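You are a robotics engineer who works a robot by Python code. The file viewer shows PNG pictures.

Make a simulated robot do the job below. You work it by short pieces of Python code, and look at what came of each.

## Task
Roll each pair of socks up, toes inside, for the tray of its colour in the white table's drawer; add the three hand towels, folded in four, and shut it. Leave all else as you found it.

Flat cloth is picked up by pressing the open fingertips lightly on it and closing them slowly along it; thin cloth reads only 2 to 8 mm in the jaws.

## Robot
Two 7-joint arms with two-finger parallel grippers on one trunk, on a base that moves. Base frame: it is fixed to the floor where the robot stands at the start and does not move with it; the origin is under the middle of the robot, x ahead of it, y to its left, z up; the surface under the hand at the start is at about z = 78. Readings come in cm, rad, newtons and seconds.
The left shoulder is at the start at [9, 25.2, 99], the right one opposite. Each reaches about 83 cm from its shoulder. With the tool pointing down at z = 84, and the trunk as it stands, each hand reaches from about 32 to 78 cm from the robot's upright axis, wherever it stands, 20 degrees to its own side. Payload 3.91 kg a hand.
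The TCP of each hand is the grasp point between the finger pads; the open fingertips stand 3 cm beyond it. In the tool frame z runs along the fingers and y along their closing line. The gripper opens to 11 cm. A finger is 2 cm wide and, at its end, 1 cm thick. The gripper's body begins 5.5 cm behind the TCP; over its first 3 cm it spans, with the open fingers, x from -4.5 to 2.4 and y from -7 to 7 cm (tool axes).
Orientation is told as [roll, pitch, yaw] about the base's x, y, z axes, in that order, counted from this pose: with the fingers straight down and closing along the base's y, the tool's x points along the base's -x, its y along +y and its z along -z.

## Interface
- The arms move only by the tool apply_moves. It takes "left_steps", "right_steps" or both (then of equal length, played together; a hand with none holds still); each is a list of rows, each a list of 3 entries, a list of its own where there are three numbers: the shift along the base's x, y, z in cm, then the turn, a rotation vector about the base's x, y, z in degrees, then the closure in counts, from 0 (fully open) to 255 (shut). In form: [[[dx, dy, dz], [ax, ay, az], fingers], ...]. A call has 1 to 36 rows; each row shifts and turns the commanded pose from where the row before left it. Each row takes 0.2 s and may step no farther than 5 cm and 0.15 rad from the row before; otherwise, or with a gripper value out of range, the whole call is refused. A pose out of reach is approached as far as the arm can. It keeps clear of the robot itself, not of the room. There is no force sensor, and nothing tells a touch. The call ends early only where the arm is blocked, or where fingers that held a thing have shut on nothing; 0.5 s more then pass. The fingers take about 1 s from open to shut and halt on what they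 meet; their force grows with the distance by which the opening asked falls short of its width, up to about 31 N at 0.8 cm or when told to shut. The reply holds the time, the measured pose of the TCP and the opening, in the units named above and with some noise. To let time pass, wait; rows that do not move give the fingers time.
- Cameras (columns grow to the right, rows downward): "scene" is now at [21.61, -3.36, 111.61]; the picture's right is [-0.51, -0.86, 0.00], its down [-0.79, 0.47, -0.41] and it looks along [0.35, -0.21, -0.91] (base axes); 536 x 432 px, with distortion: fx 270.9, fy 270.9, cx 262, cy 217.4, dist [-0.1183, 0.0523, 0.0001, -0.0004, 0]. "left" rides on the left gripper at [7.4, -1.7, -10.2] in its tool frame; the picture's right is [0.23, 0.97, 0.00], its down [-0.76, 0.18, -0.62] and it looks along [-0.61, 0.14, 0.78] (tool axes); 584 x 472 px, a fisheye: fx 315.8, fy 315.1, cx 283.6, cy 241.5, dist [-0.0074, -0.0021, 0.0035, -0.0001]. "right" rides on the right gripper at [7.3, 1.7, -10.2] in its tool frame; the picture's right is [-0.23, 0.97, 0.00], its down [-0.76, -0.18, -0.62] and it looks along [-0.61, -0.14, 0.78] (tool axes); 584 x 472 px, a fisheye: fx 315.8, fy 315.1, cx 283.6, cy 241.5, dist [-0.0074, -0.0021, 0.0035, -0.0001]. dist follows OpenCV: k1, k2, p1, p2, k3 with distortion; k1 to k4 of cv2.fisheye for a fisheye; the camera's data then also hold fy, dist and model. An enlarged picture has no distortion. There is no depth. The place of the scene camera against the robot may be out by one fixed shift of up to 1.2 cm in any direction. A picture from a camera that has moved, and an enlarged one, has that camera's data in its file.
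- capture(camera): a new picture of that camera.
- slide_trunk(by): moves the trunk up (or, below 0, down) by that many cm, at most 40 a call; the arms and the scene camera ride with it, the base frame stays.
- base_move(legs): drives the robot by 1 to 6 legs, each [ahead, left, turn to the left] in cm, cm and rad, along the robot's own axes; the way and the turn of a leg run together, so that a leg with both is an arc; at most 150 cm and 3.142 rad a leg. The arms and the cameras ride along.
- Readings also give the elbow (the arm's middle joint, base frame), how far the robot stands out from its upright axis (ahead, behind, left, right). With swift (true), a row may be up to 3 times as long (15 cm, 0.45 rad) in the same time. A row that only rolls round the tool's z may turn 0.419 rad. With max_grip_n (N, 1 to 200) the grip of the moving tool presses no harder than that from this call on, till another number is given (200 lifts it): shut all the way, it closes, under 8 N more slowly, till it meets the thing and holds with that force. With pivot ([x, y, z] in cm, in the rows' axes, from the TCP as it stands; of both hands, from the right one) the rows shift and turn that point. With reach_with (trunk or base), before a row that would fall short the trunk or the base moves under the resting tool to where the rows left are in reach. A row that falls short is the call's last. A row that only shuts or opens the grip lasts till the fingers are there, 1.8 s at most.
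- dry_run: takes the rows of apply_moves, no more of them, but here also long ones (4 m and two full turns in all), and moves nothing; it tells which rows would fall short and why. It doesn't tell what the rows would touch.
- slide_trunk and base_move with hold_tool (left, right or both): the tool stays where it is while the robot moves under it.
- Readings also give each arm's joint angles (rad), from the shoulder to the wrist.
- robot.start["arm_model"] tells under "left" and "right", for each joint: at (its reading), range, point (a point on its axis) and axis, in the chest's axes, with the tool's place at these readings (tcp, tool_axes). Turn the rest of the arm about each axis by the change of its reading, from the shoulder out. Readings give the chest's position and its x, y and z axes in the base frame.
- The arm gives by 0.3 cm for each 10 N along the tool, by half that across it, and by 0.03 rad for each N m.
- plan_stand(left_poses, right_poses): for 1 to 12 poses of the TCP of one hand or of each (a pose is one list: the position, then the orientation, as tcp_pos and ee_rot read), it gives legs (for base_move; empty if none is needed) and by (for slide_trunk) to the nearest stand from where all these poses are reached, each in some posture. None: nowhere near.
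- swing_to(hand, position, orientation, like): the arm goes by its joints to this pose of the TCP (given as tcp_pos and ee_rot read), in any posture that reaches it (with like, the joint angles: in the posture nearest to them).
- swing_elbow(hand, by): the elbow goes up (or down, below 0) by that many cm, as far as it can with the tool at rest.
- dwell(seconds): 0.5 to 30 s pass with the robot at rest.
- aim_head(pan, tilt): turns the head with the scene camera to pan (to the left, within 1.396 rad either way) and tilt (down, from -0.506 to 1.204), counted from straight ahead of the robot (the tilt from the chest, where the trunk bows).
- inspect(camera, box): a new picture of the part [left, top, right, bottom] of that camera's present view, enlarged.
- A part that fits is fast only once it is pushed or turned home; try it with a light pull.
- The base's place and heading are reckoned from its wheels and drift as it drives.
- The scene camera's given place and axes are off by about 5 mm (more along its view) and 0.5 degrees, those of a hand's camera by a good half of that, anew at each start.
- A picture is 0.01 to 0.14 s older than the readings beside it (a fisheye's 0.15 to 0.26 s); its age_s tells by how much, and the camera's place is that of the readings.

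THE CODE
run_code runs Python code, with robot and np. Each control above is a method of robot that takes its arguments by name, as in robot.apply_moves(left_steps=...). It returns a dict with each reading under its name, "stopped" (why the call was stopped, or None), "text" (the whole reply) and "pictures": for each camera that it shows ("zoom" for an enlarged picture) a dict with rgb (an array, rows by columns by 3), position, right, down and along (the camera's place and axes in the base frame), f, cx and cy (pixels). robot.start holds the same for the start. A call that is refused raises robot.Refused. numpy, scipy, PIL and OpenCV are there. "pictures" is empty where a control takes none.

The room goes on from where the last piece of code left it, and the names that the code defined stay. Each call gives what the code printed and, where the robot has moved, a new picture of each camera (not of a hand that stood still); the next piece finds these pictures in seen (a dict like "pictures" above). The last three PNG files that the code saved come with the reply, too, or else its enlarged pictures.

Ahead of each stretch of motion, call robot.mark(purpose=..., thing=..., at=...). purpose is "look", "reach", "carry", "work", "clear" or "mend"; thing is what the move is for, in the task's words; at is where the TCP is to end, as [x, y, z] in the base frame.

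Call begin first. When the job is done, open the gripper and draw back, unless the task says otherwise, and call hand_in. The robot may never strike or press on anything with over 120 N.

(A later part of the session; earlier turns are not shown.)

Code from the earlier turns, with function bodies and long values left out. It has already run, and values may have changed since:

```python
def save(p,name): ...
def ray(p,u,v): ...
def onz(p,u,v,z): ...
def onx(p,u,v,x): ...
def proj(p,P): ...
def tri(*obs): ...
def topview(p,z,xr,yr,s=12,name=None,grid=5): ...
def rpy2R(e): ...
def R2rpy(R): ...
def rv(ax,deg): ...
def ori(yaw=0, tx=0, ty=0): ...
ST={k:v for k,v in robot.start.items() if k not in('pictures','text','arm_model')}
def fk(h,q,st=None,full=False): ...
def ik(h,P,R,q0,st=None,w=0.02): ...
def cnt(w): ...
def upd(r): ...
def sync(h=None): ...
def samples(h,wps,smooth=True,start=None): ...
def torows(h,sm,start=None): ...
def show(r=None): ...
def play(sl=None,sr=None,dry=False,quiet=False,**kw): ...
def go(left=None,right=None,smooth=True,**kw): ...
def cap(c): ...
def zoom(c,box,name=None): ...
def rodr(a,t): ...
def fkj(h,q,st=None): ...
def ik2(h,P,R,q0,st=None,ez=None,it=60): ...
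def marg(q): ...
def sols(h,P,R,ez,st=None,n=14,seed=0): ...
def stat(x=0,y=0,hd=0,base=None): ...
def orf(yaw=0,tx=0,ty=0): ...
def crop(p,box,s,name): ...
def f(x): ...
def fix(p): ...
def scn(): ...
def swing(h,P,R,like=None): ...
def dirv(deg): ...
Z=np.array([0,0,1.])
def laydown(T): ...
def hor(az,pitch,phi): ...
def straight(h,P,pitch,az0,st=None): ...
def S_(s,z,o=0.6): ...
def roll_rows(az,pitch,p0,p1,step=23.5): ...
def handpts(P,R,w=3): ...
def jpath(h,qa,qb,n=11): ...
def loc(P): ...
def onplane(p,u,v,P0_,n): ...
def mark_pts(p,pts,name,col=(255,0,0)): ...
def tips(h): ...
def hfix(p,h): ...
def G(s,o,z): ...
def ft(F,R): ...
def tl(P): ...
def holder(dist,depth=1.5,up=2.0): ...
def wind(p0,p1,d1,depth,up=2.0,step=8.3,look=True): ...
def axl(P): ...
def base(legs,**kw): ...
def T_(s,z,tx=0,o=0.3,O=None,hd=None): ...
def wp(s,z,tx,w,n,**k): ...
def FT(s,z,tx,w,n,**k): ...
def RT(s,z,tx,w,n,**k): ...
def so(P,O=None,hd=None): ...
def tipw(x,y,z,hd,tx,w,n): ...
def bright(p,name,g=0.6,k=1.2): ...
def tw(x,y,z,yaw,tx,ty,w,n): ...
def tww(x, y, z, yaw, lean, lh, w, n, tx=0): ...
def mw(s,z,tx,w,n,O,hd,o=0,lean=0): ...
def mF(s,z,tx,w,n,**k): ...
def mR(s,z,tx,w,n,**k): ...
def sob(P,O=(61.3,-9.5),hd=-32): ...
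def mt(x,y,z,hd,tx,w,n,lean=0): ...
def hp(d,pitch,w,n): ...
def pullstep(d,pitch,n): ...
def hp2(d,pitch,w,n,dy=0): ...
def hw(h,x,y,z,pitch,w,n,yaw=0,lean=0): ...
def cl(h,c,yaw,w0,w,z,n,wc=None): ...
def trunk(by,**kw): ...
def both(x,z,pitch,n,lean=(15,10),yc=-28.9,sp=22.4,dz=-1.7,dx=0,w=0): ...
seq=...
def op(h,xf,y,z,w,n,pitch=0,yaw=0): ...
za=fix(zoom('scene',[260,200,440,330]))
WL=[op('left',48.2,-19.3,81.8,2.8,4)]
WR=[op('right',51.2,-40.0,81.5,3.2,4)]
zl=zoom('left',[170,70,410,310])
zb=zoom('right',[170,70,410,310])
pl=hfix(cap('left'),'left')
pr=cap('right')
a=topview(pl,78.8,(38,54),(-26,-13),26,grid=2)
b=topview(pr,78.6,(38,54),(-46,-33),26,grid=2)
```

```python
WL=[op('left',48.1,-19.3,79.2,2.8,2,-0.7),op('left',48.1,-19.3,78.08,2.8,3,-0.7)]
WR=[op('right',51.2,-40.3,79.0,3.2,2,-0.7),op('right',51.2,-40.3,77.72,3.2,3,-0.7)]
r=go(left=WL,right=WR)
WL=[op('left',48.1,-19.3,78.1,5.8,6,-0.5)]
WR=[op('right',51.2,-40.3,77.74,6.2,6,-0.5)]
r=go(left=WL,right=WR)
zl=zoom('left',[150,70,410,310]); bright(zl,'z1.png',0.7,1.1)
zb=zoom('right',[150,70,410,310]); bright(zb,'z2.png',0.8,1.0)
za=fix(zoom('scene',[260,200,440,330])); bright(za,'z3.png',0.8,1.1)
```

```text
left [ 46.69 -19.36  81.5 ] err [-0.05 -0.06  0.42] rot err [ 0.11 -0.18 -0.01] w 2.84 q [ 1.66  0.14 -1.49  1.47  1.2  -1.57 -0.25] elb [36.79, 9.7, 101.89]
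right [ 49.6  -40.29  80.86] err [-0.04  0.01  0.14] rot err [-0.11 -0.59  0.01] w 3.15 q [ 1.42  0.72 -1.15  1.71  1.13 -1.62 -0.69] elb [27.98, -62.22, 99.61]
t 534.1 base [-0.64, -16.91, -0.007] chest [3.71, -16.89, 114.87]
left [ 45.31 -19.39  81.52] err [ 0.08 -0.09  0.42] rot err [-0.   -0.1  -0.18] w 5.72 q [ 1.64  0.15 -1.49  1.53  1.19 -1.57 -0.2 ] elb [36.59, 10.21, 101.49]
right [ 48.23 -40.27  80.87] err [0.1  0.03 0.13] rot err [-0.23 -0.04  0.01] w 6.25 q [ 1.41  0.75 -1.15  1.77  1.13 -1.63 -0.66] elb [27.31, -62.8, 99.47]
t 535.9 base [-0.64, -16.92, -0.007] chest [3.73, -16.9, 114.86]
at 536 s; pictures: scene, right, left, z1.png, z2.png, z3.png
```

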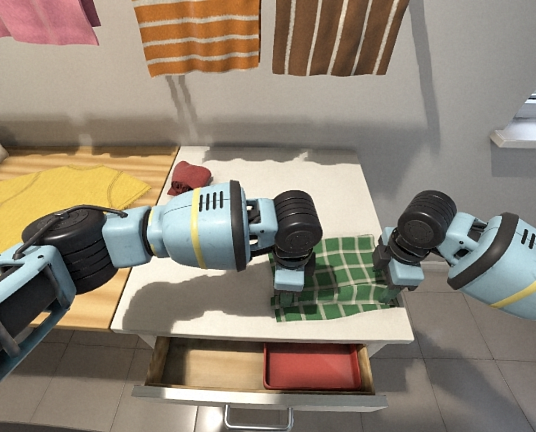

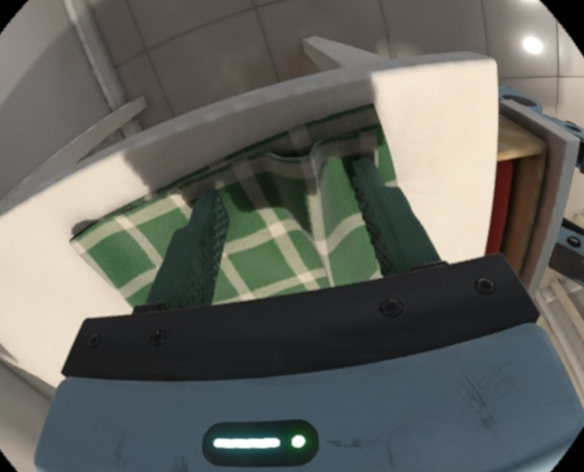

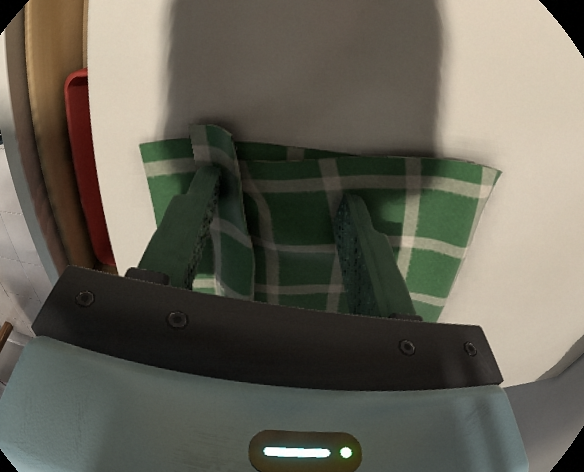

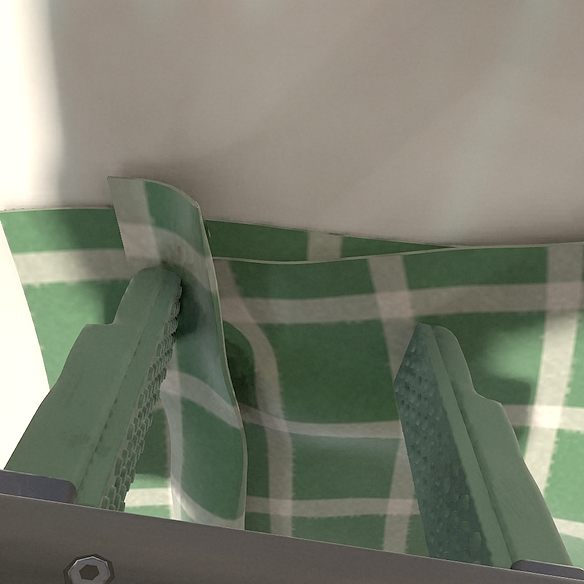

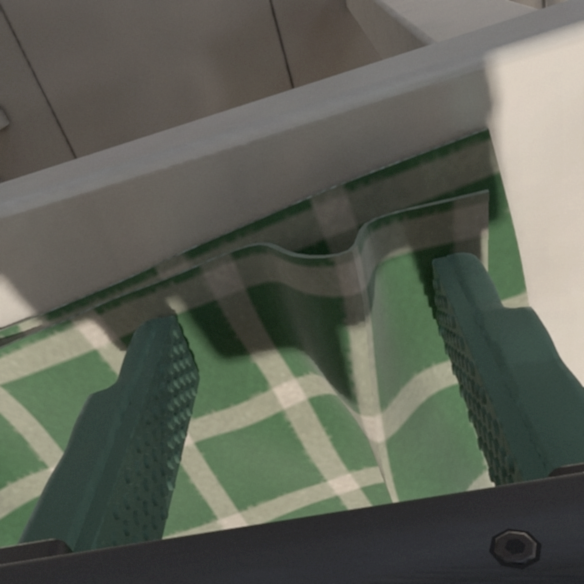

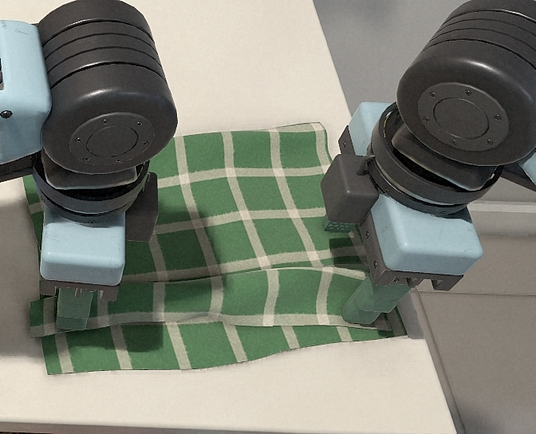

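```python
def op2(h,xf,xn,y,zf,zn,n,yaw=0):
    w=np.hypot(xf-xn,zn-zf); pitch=-np.degrees(np.arctan2(zn-zf,xf-xn))
    return hw(h,(xf+xn)/2,y,(zf+zn)/2,pitch,w,n,yaw,0)
WL=[op2('left',48.1,42.3,-19.3,77.95,78.5,3),op2('left',48.1,39.4,-19.3,77.95,78.48,6)]
WR=[op2('right',51.2,45.0,-40.3,77.45,77.7,3),op2('right',51.2,43.9,-40.3,77.45,77.7,6)]
r=go(left=WL,right=WR)
zl=zoom('left',[110,70,430,310]); bright(zl,'z1.png',0.7,1.1)
zb=zoom('right',[150,70,410,310]); bright(zb,'z2.png',0.8,1.0)
za=fix(zoom('scene',[260,210,440,340])); bright(za,'z3.png',0.8,1.1)
```

```text
left [ 44.01 -19.37  81.53] err [ 0.08 -0.07  0.32] rot err [-0.12 -0.51 -0.18] w 8.68 q [ 1.63  0.15 -1.48  1.55  1.22 -1.6  -0.19] elb [36.4, 10.3, 101.08]
right [ 47.74 -40.27  80.87] err [0.09 0.03 0.3 ] rot err [ 0.06 -0.76 -0.1 ] w 7.34 q [ 1.4   0.75 -1.14  1.78  1.14 -1.64 -0.66] elb [27.21, -62.9, 99.51]
t 538.0 base [-0.63, -16.92, -0.007] chest [3.73, -16.89, 114.86]
at 538 s; pictures: scene, right, left, z1.png, z2.png, z3.png
```

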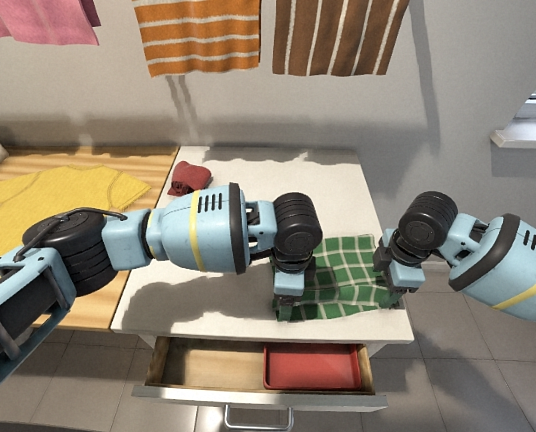

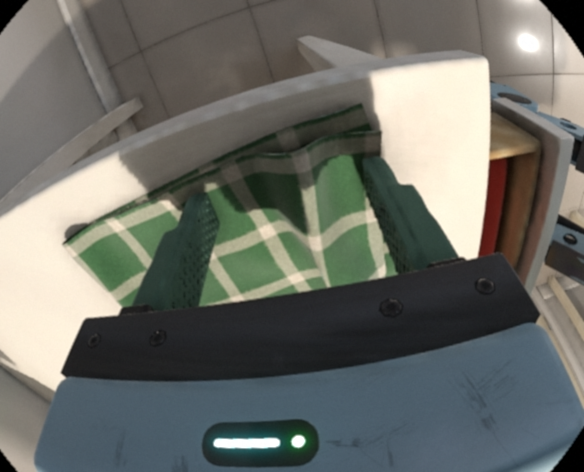

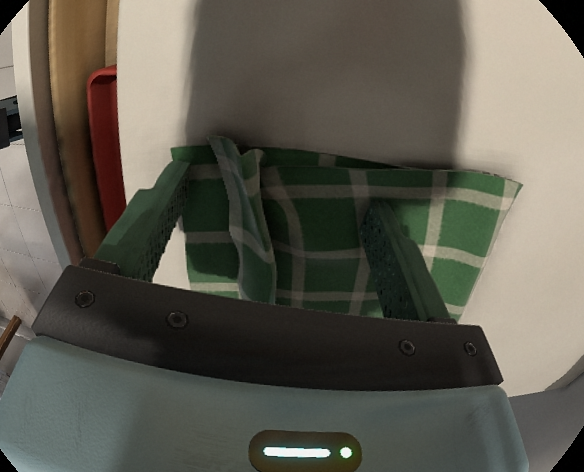

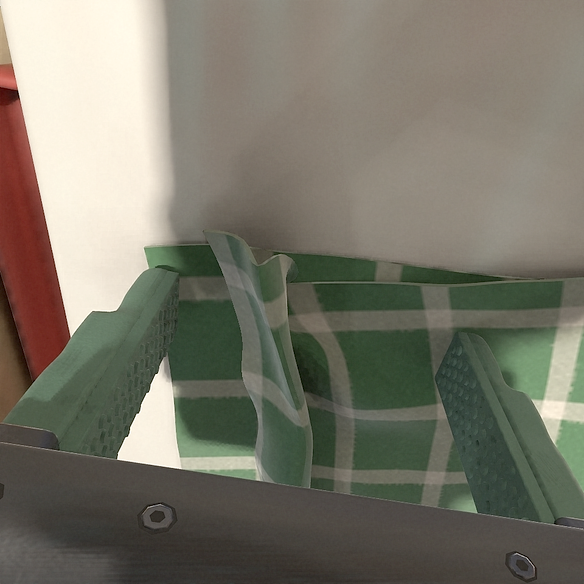

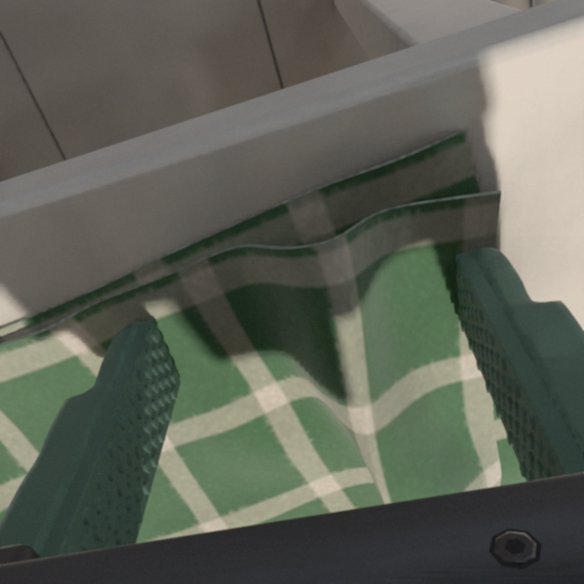

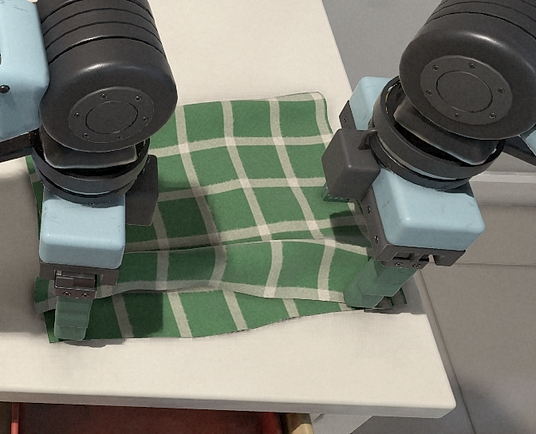

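```python
zl=hfix(zl,'left')
for nm,(u,v),z in [('corner',(204,231),79.6),('hem a',(232,310),79.3),('hem b',(245,385),79.2),('hem c',(256,470),79.0),('crest a',(288,300),79.8),('crest b',(303,400),79.8),('crest c',(311,470),79.8),('bottom corner',(146,247),78.2),('bottom hem',(180,470),78.2)]:
    print(nm,onz(zl,u,v,z).round(1))
print(tri((zl,204,231),(za,34,281)))
print(zl['position'])
for h in('left','right'):
    R=rpy2R(ST[h+'_ee_rot']);P=np.array(ST[h+'_tcp_pos'])+3*R[:,2];w=ST[h+'_gripper_width']
    print(h,(P+w/2*R[:,1]).round(2),(P-w/2*R[:,1]).round(2))
```

```text
corner [ 40.2 -16.4  79.6]
hem a [ 41.1 -18.7  79.3]
hem b [ 41.9 -21.5  79.2]
hem c [ 42.8 -25.8  79. ]
crest a [ 42.7 -17.7  79.8]
crest b [ 43.8 -21.1  79.8]
crest c [ 44.8 -24.3  79.8]
bottom corner [ 38.2 -17.9  78.2]
bottom hem [ 39.6 -27.6  78.2]
(array([ 41.04, -16.34,  81.64]), [0.78, 0.78])
[ 42.95 -11.67  91.58]
left [ 48.19 -19.39  78.31] [ 39.52 -19.36  78.76]
right [ 44.01 -40.26  77.95] [ 51.35 -40.27  77.79]
at 538 s; pictures: none, as the robot has not moved
```

```python
WL=[op2('left',48.1,39.6,-19.3,78.5,81.0,3),op2('left',48.1,42.7,-19.3,78.65,81.0,3),op2('left',48.1,42.6,-19.3,78.15,79.3,2),op2('left',48.1,42.55,-19.3,78.0,78.17,3),op2('left',48.1,39.6,-19.3,78.0,78.22,7)]
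r=go(left=WL)
zl=hfix(zoom('left',[110,70,430,310]),'left'); bright(zl,'z1.png',0.7,1.1)
za=fix(zoom('scene',[260,210,440,340])); bright(za,'z3.png',0.8,1.1)
def tipsz():
  for h in('left','right'):
    R=rpy2R(ST[h+'_ee_rot']);P=np.array(ST[h+'_tcp_pos'])+3*R[:,2];w=ST[h+'_gripper_width']
    print(h,(P+w/2*R[:,1]).round(2),(P-w/2*R[:,1]).round(2))
tipsz()
```

```text
left [ 43.97 -19.32  81.37] err [ 0.04 -0.02  0.26] rot err [ 0.11 -0.39 -0.24] w 8.5 q [ 1.65  0.16 -1.5   1.58  1.2  -1.58 -0.17] elb [36.59, 10.51, 101.41]
right [ 47.72 -40.28  80.87] err [0.07 0.02 0.3 ] rot err [ 0.06 -0.76 -0.1 ] w 7.33 q [ 1.4   0.75 -1.14  1.78  1.15 -1.64 -0.66] elb [27.2, -63.0, 99.41]
t 542.1 base [-0.64, -16.92, -0.007] chest [3.74, -16.9, 114.75]
left [ 48.16 -19.33  78.29] [ 39.66 -19.3   78.45]
right [ 43.99 -40.27  77.95] [ 51.32 -40.28  77.79]
at 542 s; pictures: scene, z1.png, z3.png
```

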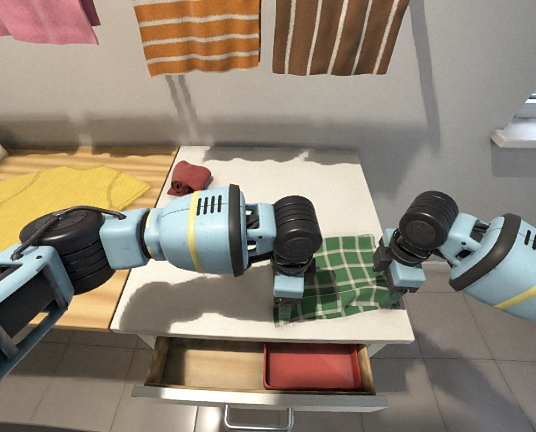

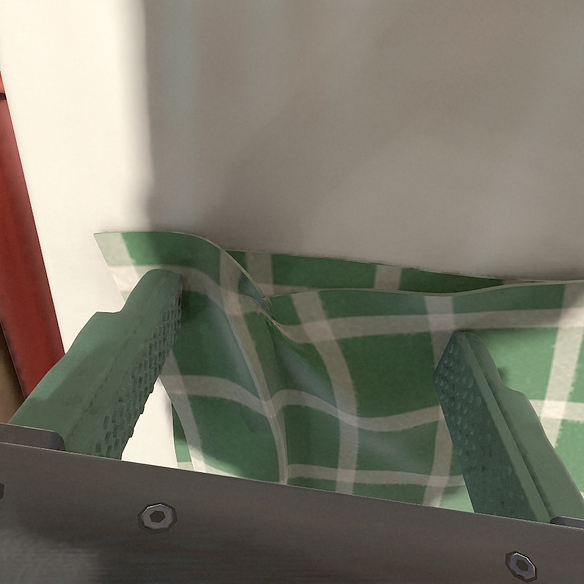

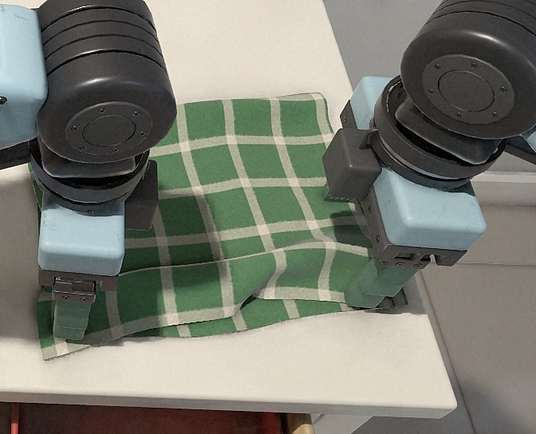

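```python
WL=[op2('left',48.1,39.6,-19.3,80.5,80.7,2),hw('left',46,-12,92,5,5,4)]
WR=[op2('right',51.2,43.9,-40.3,80.2,80.4,2),hw('right',49,-45,92,5,5,4)]
robot.mark(purpose='clear',thing='green hand towel',at=[46,-12,95])
r=go(left=WL,right=WR)
za=fix(zoom('scene',[255,215,425,340])); bright(za,'z1.png',0.8,1.1)
bright(topview(za,78.4,(34,66),(-47,-12),20),'tv.png',0.8,1.1)
```

```text
left [ 45.72 -12.06  95.04] err [-0.02 -0.06  0.05] rot err [0.17 0.19 0.22] w 5.0 q [ 1.84  0.37 -1.34  1.84  1.35 -1.76 -0.14] elb [37.3, 17.52, 108.28]
right [ 48.79 -44.98  95.1 ] err [0.05 0.02 0.11] rot err [ 0.11 -0.21 -0.1 ] w 5.06 q [ 1.6   0.9  -1.    1.92  1.32 -1.8  -0.67] elb [26.6, -66.69, 105.8]
t 543.9 base [-0.64, -16.92, -0.007] chest [3.83, -16.93, 114.74]
at 544 s; pictures: scene, right, left, z1.png, tv.png
```

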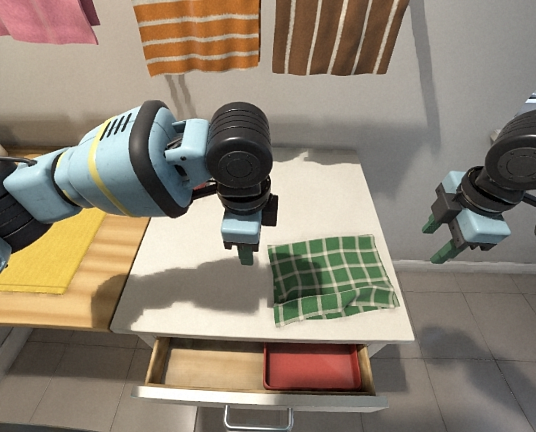

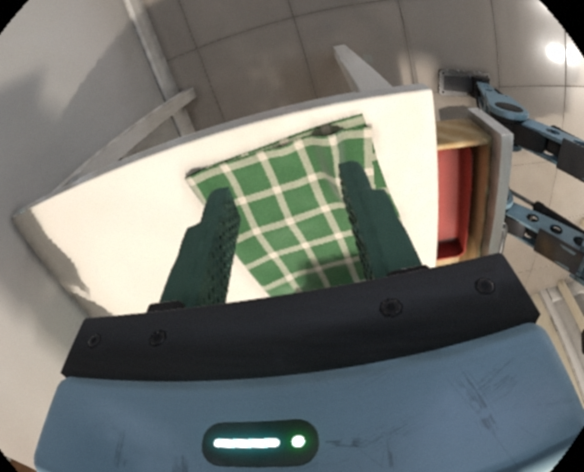

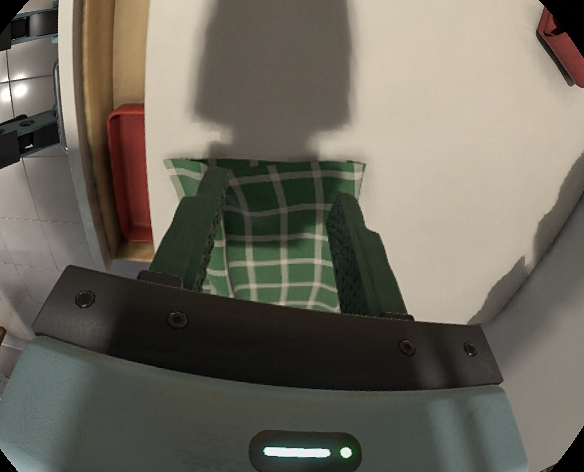

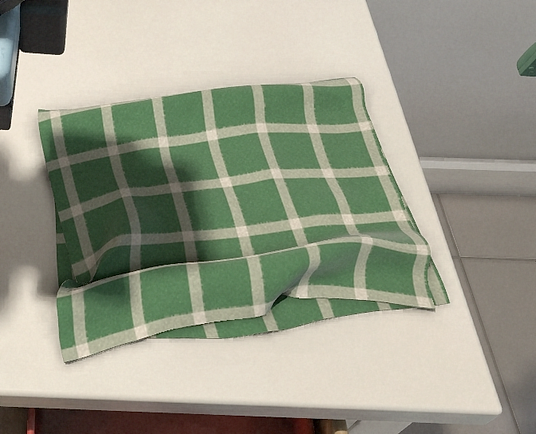

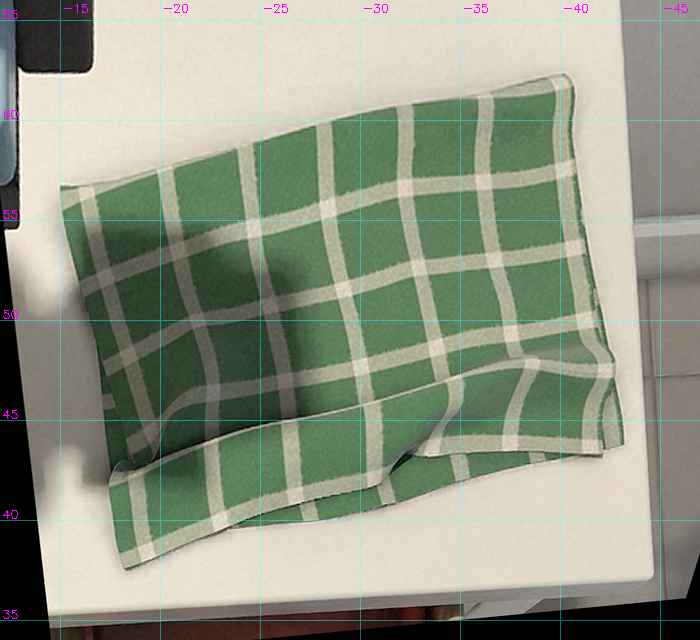

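```python
ps=scn()
zb=fix(zoom('scene',[255,0,425,110])); bright(zb,'z1.png',0.8,1.1)
zo=fix(zoom('scene',[120,0,290,110])); bright(zo,'z2.png',0.8,1.1)
for nm,(u,v) in dict(bl=(273,72),br=(386,73),ol=(150,75),orr=(259,69)).items(): print(nm,onx(ps,u,v,82.3).round(1))
```

```text
bl [ 82.3 -13.7 107.8]
br [ 82.3 -38.2 109. ]
ol [ 82.3  15.3 106.6]
orr [ 82.3 -10.5 108.4]
at 544 s; pictures: z1.png, z2.png
```

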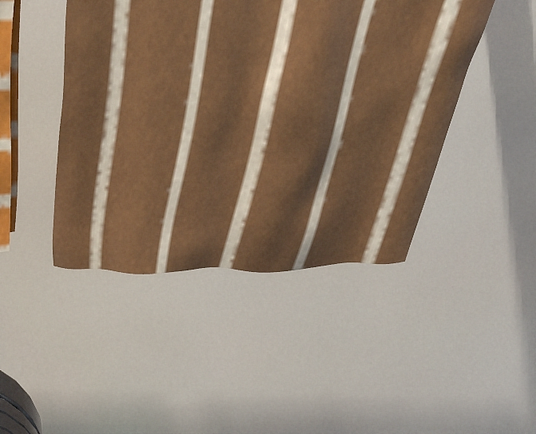

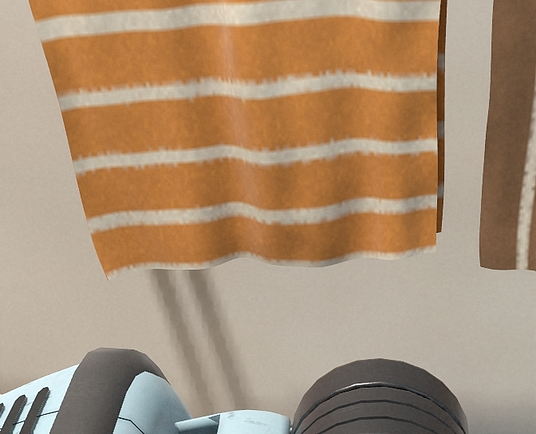

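```python
GL=hw('left',82.3,-15.0,111,140,5,1,-12,0); GR=hw('right',82.3,-37,112,140,5,1,0,0)
print(GL[1][:,2],GR[1][:,2],GL[1][:,0],GR[1][:,0])
r=robot.plan_stand(left_poses=[[list(map(float,GL[0])),list(map(float,R2rpy(GL[1])))]],right_poses=[[list(map(float,GR[0])),list(map(float,R2rpy(GR[1])))]]) if False else None
```

```text
[ 0.63 -0.13  0.77] [0.64 0.   0.77] [ 0.21  0.98 -0.  ] [ 0. -1. -0.]
at 544 s; pictures: none, as the robot has not moved
```

```python
robot.mark(purpose='reach',thing='brown hand towel',at=[80,-15,108.5])
r=trunk(-12,hold_tool='both')
r=base([[3.8,-3,0.007]])
show()
def gw(h,c,back,w,n,pitch=140,lean=14,dz=0):
    P,R,w,n=hw(h,c[0],c[1],c[2],pitch,w,n,0,lean)
    a=np.array([np.sin(np.radians(pitch)),0,-np.cos(np.radians(pitch))])
    return (P-back*a+dz*Z,R,w,n)
cl_=(82.3,-14.6,111); cr_=(82.3,-37.3,112)
WL=[hw('left',64,-14,95,75,5,9,0,10),gw('left',cl_,10,5,8)]
WR=[hw('right',64,-42,95,75,5,9,0,10),gw('right',cr_,10,5,8)]
r=go(left=WL+[gw('left',cl_,0,5,4)],right=WR+[gw('right',cr_,0,5,4)],dry=True)
```

```text
trunk None [5.95, -16.92, 103.32] [0.8237, -0.0035, -0.567] [55.0, 32.0, 40.0, 57.0] [-28.2, 23.2]
base None [2.78, -20.02, -0.0] [55.0, 32.0, 40.0, 57.0]
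left [ 49.4  -14.75  95.06] err [0. 0. 0.] rot err [0. 0. 0.] w 5.0 q [ 2.14  0.33 -1.17  1.85  1.56 -1.95 -0.06] elb [43.8, 13.41, 102.29]
right [ 52.69 -47.7   95.15] err [0. 0. 0.] rot err [0. 0. 0.] w 5.06 q [ 1.98  0.88 -0.94  1.93  1.54 -2.01 -0.59] elb [34.3, -69.2, 99.5]
t 547.9 base [2.78, -20.02, -0.0] chest [9.69, -19.8, 103.33]
left rows 21 max step 2.82 max deg 8.14
right rows 21 max step 2.78 max deg 8.14
every row is in reach
at 548 s; pictures: scene, right, left
```

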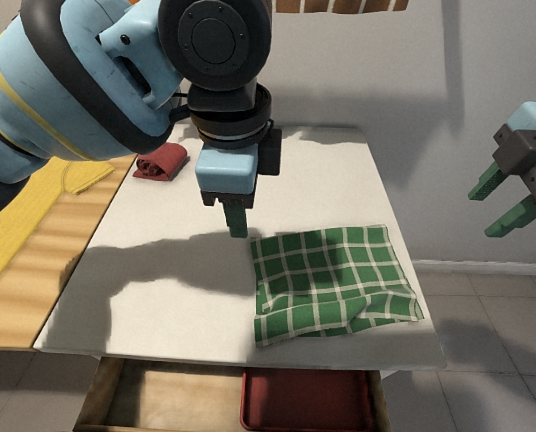

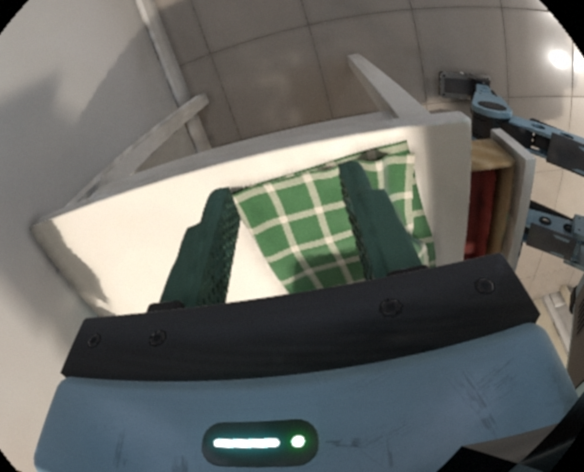

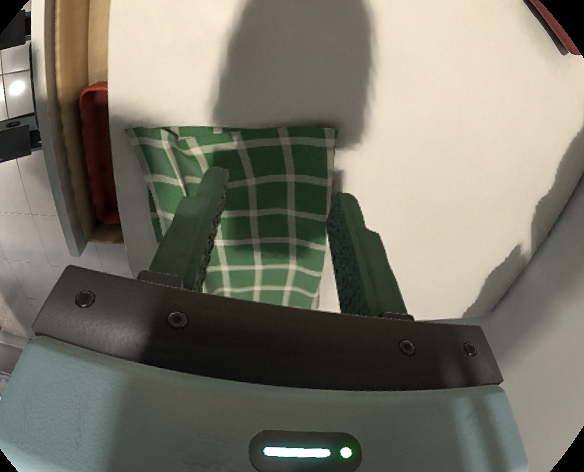

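```python
WL=[hw('left',65,-14,97,75,5,9,0,10),gw('left',cl_,7.5,5,9)]
WR=[hw('right',65,-42,97,75,5,9,0,10),gw('right',cr_,7.5,5,9)]
r=go(left=WL,right=WR)
pl=hfix(cap('left'),'left'); pr=cap('right')
zl=hfix(zoom('left',[150,20,450,320]),'left'); bright(zl,'z1.png',0.8,1.1)
zb=zoom('right',[140,20,440,320]); bright(zb,'z2.png',0.8,1.1)
```

```text
left [ 75.55 -13.91 103.08] err [-0.06 -0.04  0.06] rot err [-0.23 -0.21 -0.24] w 5.0 q [ 1.99  0.31 -1.7   1.21 -1.28 -1.18  0.71] elb [43.4, 12.69, 96.0]
right [ 75.61 -38.08 104.06] err [ 0.   -0.05  0.04] rot err [ 0.01 -0.25 -0.05] w 5.06 q [ 1.59  0.5  -0.95  1.34 -1.88 -0.73  0.89] elb [37.69, -58.7, 86.91]
t 552.1 base [2.79, -20.03, -0.0] chest [9.66, -19.81, 103.37]
at 552 s; pictures: scene, right, left, z1.png, z2.png
```

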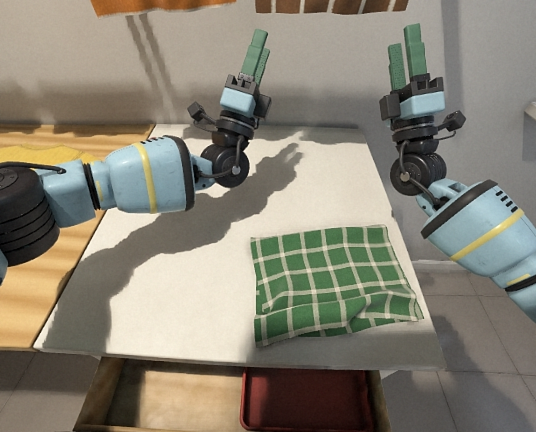

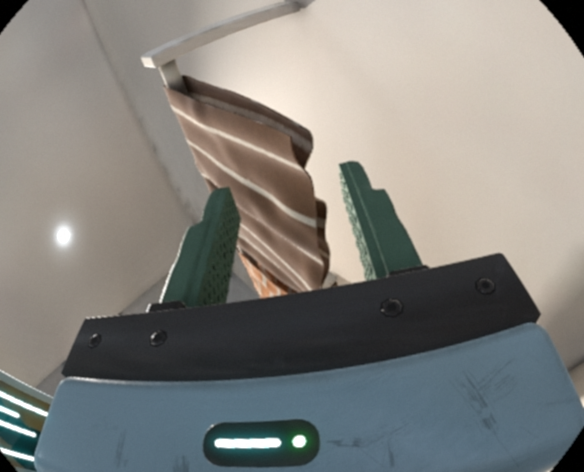

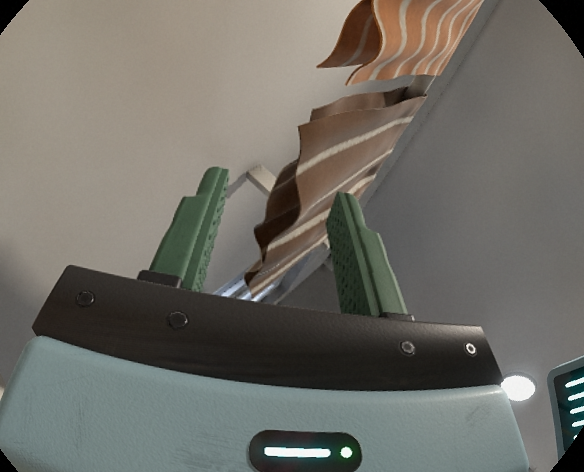

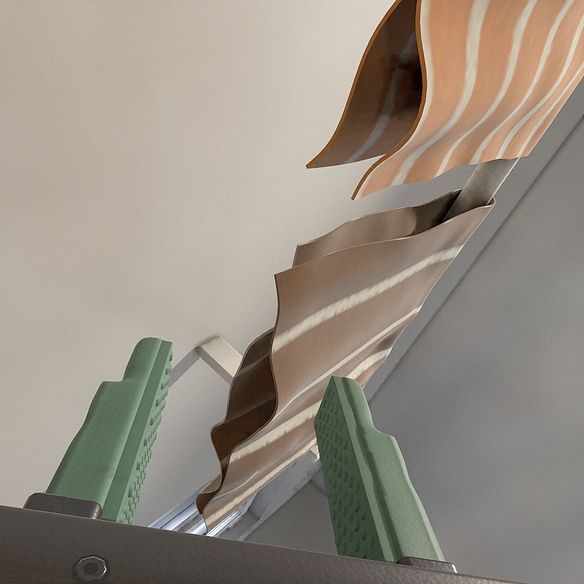

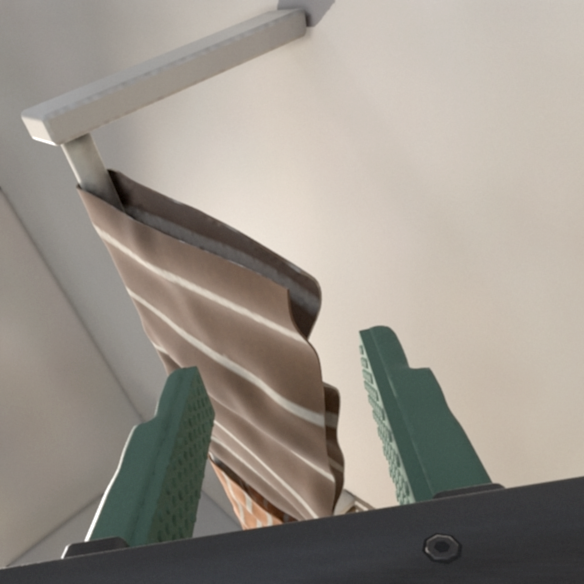

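```python
ps2=scn()
zs=fix(zoom('scene',[240,0,420,100])); bright(zs,'z3.png',0.8,1.1)
print('FL',tri((zl,275,274),(ps2,256,12.5)),tri((zl,275,274),(ps,273,72)))
print('FR',tri((zb,288,289),(ps2,406.5,10)),tri((zb,288,289),(ps,386,73)))
FLc=tri((zl,275,274),(ps2,256,12.5),(ps,273,72))[0]; FRc=tri((zb,288,289),(ps2,406.5,10),(ps,386,73))[0]
def ony(p,u,v,y): return onplane(p,u,v,np.array([0,y,0.]),np.array([0,1,0.]))
print('back-left',ony(zl,296,245,FLc[1]),ony(zl,275,274,FLc[1]),'back-right',ony(zb,318,283,FRc[1]),ony(zb,288,289,FRc[1]))
print('rail',ony(zl,478,200,FLc[1]),ony(zb,97,185,FRc[1]))
print('orange FR',ony(zl,352,198,FLc[1]+3.2),'back',ony(zl,307,166,FLc[1]+3.2))
```

```text
FL (array([ 79.95, -13.38, 108.71]), [0.4, 0.4]) (array([ 79.98, -13.47, 108.87]), [0.39, 0.39])
FR (array([ 80.9 , -37.71, 109.26]), [0.22, 0.22]) (array([ 81.  , -37.6 , 109.33]), [0.17, 0.17])
back-left [ 81.39 -13.53 112.17] [ 80.39 -13.53 109.64] back-right [ 81.63 -37.7  108.15] [ 80.79 -37.7  108.93]
rail [ 79.43 -13.53 127.83] [ 82.31 -37.7  127.98]
orange FR [ 79.21 -10.33 111.1 ] back [ 81.47 -10.33 111.35]
at 552 s; pictures: z3.png
```

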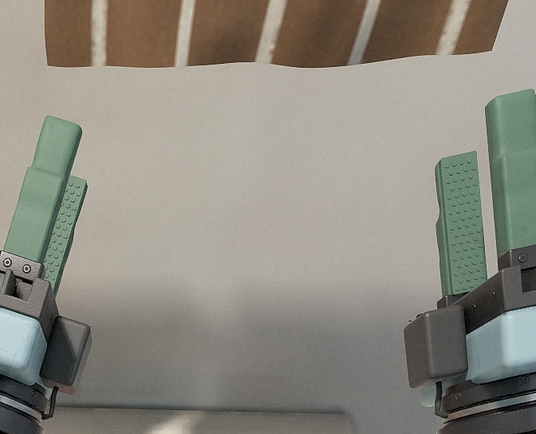

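```python
def onray(p,u,v,X): o,d=ray(p,u,v); return o+((np.array(X)-o)@d)*d
FL0=onray(zl,275,274,FLc); FR0=onray(zb,288,289,FRc); print(FL0,FR0)
av=np.array([np.sin(np.radians(140)),0,-np.cos(np.radians(140))]); cv_=np.array([-av[2],0,av[0]])
for nm,p,C,pts in [('L front',zl,FL0,[(277,300),(274,335),(271,360),(275,390)]),('L back',zl,FL0,[(296,246),(292,268),(262,336),(245,355),(232,380)]),('R front',zb,FR0,[(290,312),(303,335),(318,355),(323,385)]),('R back',zb,FR0,[(316,280),(321,300),(312,332),(333,388)])]:
    print(nm,[ (lambda X:(round(X[1]-C[1],1),round((X-C)@av,1),round((X-C)@cv_,1)))(onz(p,u,v,C[2])) for u,v in pts])
```

```text
[ 79.99 -13.09 109.  ] [ 80.97 -37.51 109.17]
L front [(np.float64(-0.9), np.float64(-0.3), np.float64(0.3)), (np.float64(-2.3), np.float64(-0.5), np.float64(0.6)), (np.float64(-3.5), np.float64(-0.7), np.float64(0.8)), (np.float64(-4.7), np.float64(-1.1), np.float64(1.3))]
L back [(np.float64(1.4), np.float64(-0.3), np.float64(0.4)), (np.float64(0.6), np.float64(-0.4), np.float64(0.5)), (np.float64(-2.7), np.float64(-0.2), np.float64(0.2)), (np.float64(-4.2), np.float64(0.2), np.float64(-0.2)), (np.float64(-6.1), np.float64(0.4), np.float64(-0.5))]
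R front [(np.float64(1.0), np.float64(-0.1), np.float64(0.1)), (np.float64(2.4), np.float64(0.1), np.float64(-0.2)), (np.float64(4.0), np.float64(0.5), np.float64(-0.6)), (np.float64(5.9), np.float64(0.5), np.float64(-0.6))]
R back [(np.float64(0.5), np.float64(0.9), np.float64(-1.1)), (np.float64(1.5), np.float64(1.0), np.float64(-1.2)), (np.float64(2.6), np.float64(0.5), np.float64(-0.6)), (np.float64(6.7), np.float64(0.8), np.float64(-1.0))]
at 552 s; pictures: none, as the robot has not moved
```

```python
def rg(h,C,depth,w,n,wc=None,inset=1.1,coff=None,pitch=140,lean=14):
    sgn=-1 if h=='left' else 1
    c=(w/2-0.35) if coff is None else coff
    p=np.array(C)+sgn*inset*np.array([0,1,0])+depth*av+c*cv_
    return hw(h,p[0],p[1],p[2],pitch,w if wc is None else wc,n,0,lean)
WL=[rg('left',FL0,-1.5,4,3),rg('left',FL0,0.6,4,2)]
WR=[rg('right',FR0,-1.5,4,3),rg('right',FR0,0.6,4,2)]
r=go(left=WL,right=WR)
zl2=hfix(zoom('left',[190,70,400,280]),'left'); bright(zl2,'z1.png',0.8,1.1)
zb2=zoom('right',[190,70,400,280]); bright(zb2,'z2.png',0.8,1.1)
zs=fix(zoom('scene',[230,0,430,100])); bright(zs,'z3.png',0.8,1.1)
```

```text
left [ 77.27 -13.51 108.36] err [ 0.03 -0.04  0.07] rot err [-0.12 -0.23  0.17] w 4.03 q [ 2.08  0.3  -1.67  1.18 -1.23 -1.09  0.71] elb [43.8, 12.51, 98.77]
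right [ 78.2  -37.17 108.48] err [-0.02 -0.04  0.02] rot err [ 0.12 -0.23 -0.05] w 4.01 q [ 1.7   0.44 -0.94  1.24 -1.87 -0.66  0.91] elb [40.0, -56.9, 89.4]
t 553.7 base [2.8, -20.03, -0.0] chest [9.76, -19.83, 103.24]
at 554 s; pictures: scene, right, left, z1.png, z2.png, z3.png
```

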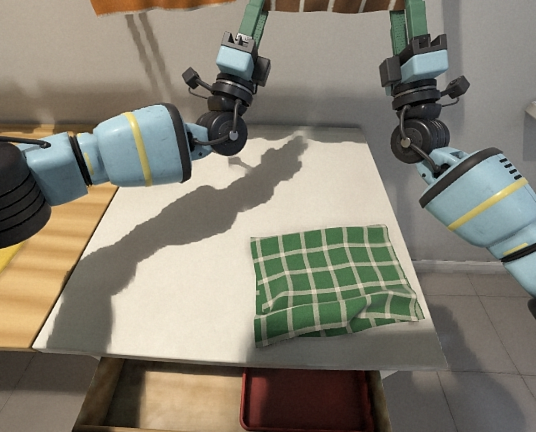

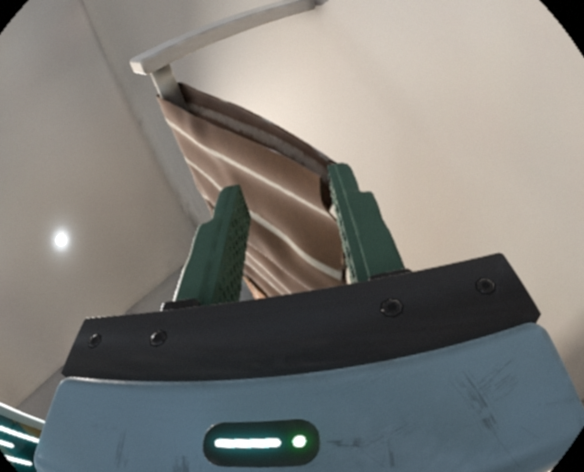

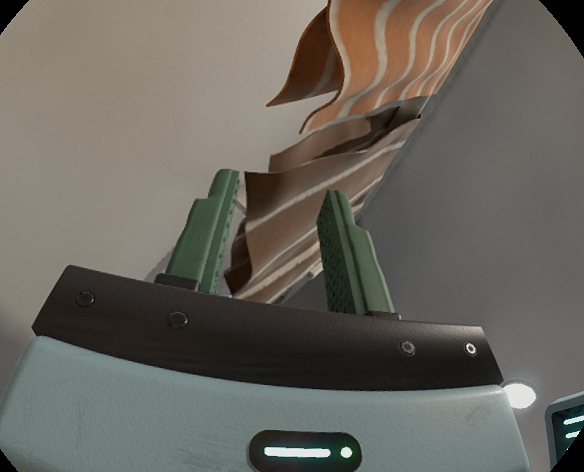

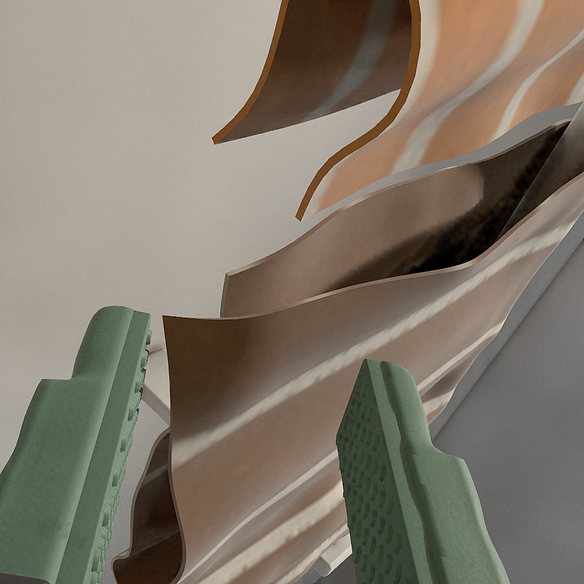

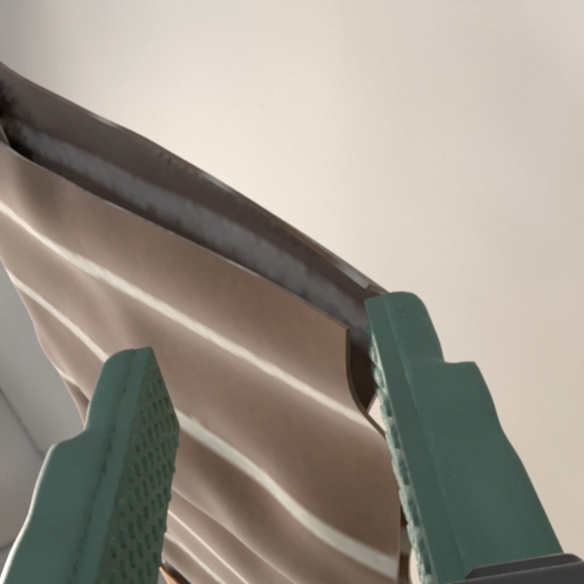

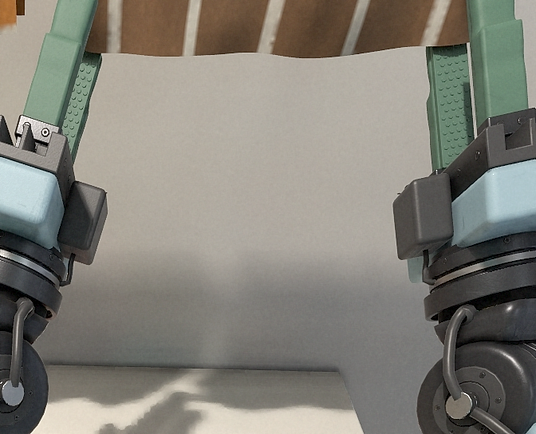

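```python
def intool(h,X):
    R=rpy2R(ST[h+'_ee_rot']);P=np.array(ST[h+'_tcp_pos'])+3*R[:,2]; return ((np.array(X)-P)@R).round(2)
a=tri((zl,275,274),(zl2,163,317)); b=tri((zl,296,246),(zl2,226,273)); c=tri((zb,288,289),(zb2,347,327))
print('L front',a,intool('left',a[0]),'\nL back',b,intool('left',b[0]),'\nR front',c,intool('right',c[0]))
print('orange front',tri((zl,352,198),(zl2,298,219)),'back',tri((zl,307,166),(zl2,213,142)))
```

```text
L front (array([ 80.67, -13.49, 109.69]), [0.25, 0.25]) [ 0.78 -1.76  0.1 ] 
L back (array([ 80.95, -13.13, 111.42]), [0.02, 0.02]) [ 1.49 -0.87  1.48] 
R front (array([ 80.86, -37.83, 108.78]), [0.15, 0.15]) [ 1.1   1.85 -1.29]
orange front (array([ 78.42,  -9.62, 109.41]), [0.05, 0.05]) back (array([ 80.49,  -9.66, 109.74]), [0.04, 0.04])
at 554 s; pictures: none, as the robot has not moved
```

```python
WL=[rg('left',FL0,1.85,4,2,coff=1.6),rg('left',FL0,1.85,4,3,wc=1.5,coff=1.75),rg('left',FL0,1.85,4,3,wc=0,coff=1.9)]
WR=[rg('right',FR0,0.85,4,2,coff=1.55),rg('right',FR0,0.85,4,3,wc=1.5,coff=1.7),rg('right',FR0,0.85,4,3,wc=0,coff=1.85)]
r=go(left=WL,right=WR)
zl2=hfix(zoom('left',[190,70,400,280]),'left'); bright(zl2,'z1.png',0.8,1.1)
zb2=zoom('right',[190,70,400,280]); bright(zb2,'z2.png',0.8,1.1)
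```

```text
left [ 77.94 -13.42 109.41] err [ 0.08  0.05 -0.  ] rot err [-0.12 -0.23  0.11] w 0.23 q [ 2.1   0.29 -1.66  1.15 -1.23 -1.06  0.73] elb [43.98, 12.19, 99.29]
right [ 78.24 -37.13 108.78] err [0.01 0.   0.  ] rot err [ 0.01 -0.25 -0.05] w 0.2 q [ 1.7   0.44 -0.94  1.24 -1.86 -0.65  0.91] elb [39.99, -56.81, 89.5]
t 562.0 base [2.8, -20.03, -0.0] chest [9.76, -19.83, 103.24]
at 562 s; pictures: scene, right, left, z1.png, z2.png
```

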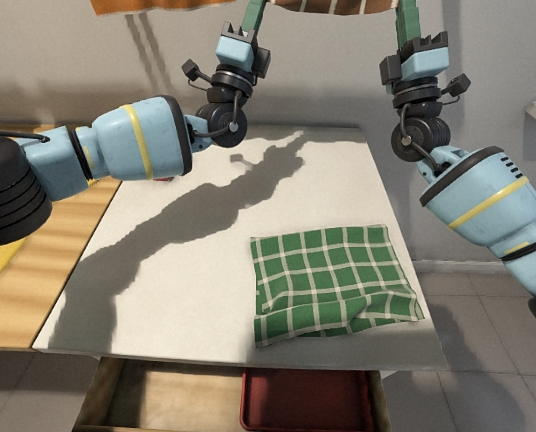

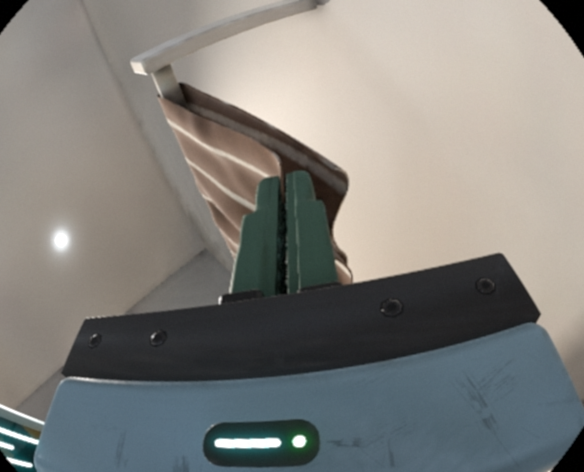

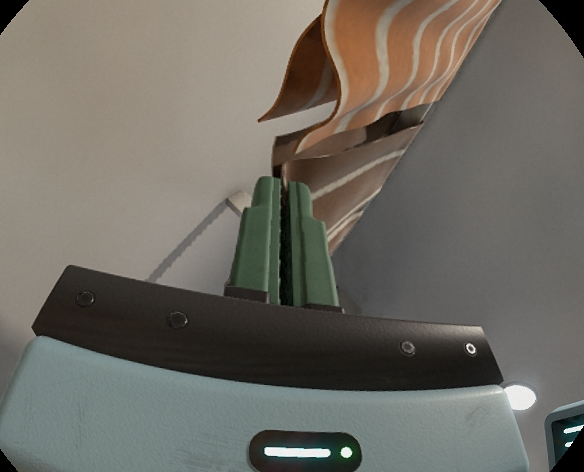

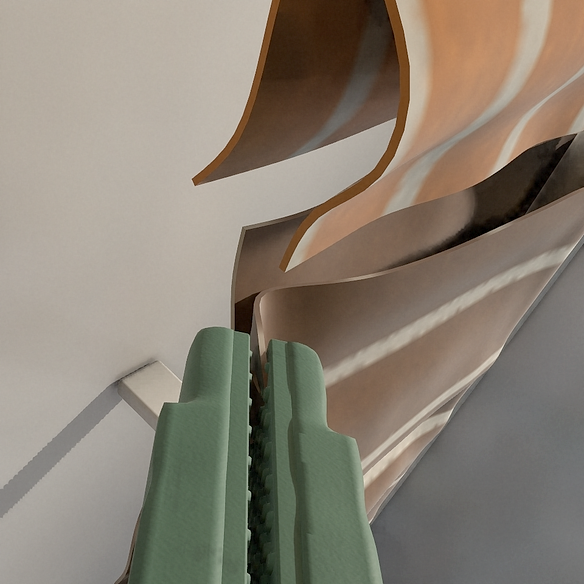

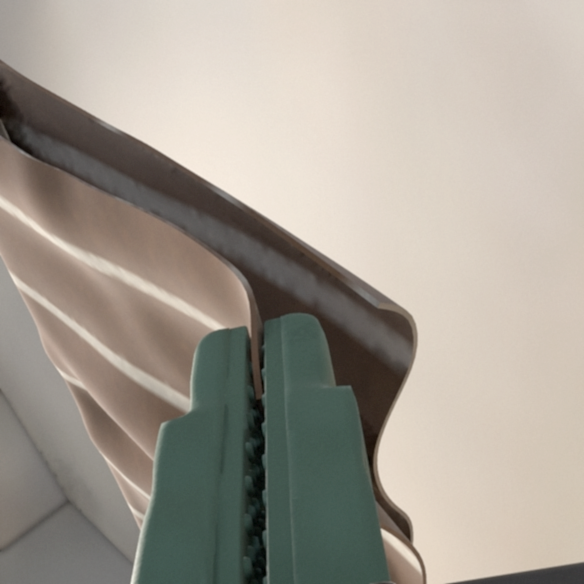

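```python
show()
ps=scn(); pl=cap('left'); pr=cap('right')
bright(ps,'s.png',0.8,1.1); bright(pl,'l.png',0.7,1.15); bright(pr,'r.png',0.7,1.15)
```

```text
left [ 77.94 -13.42 109.41] err [ 0.08  0.05 -0.  ] rot err [-0.12 -0.23  0.11] w 0.23 q [ 2.1   0.29 -1.66  1.15 -1.23 -1.06  0.73] elb [43.98, 12.19, 99.29]
right [ 78.24 -37.13 108.78] err [0.01 0.   0.  ] rot err [ 0.01 -0.25 -0.05] w 0.2 q [ 1.7   0.44 -0.94  1.24 -1.86 -0.65  0.91] elb [39.99, -56.81, 89.5]
t 562.0 base [2.8, -20.03, -0.0] chest [9.76, -19.83, 103.24]
at 562 s; pictures: s.png, l.png, r.png
```

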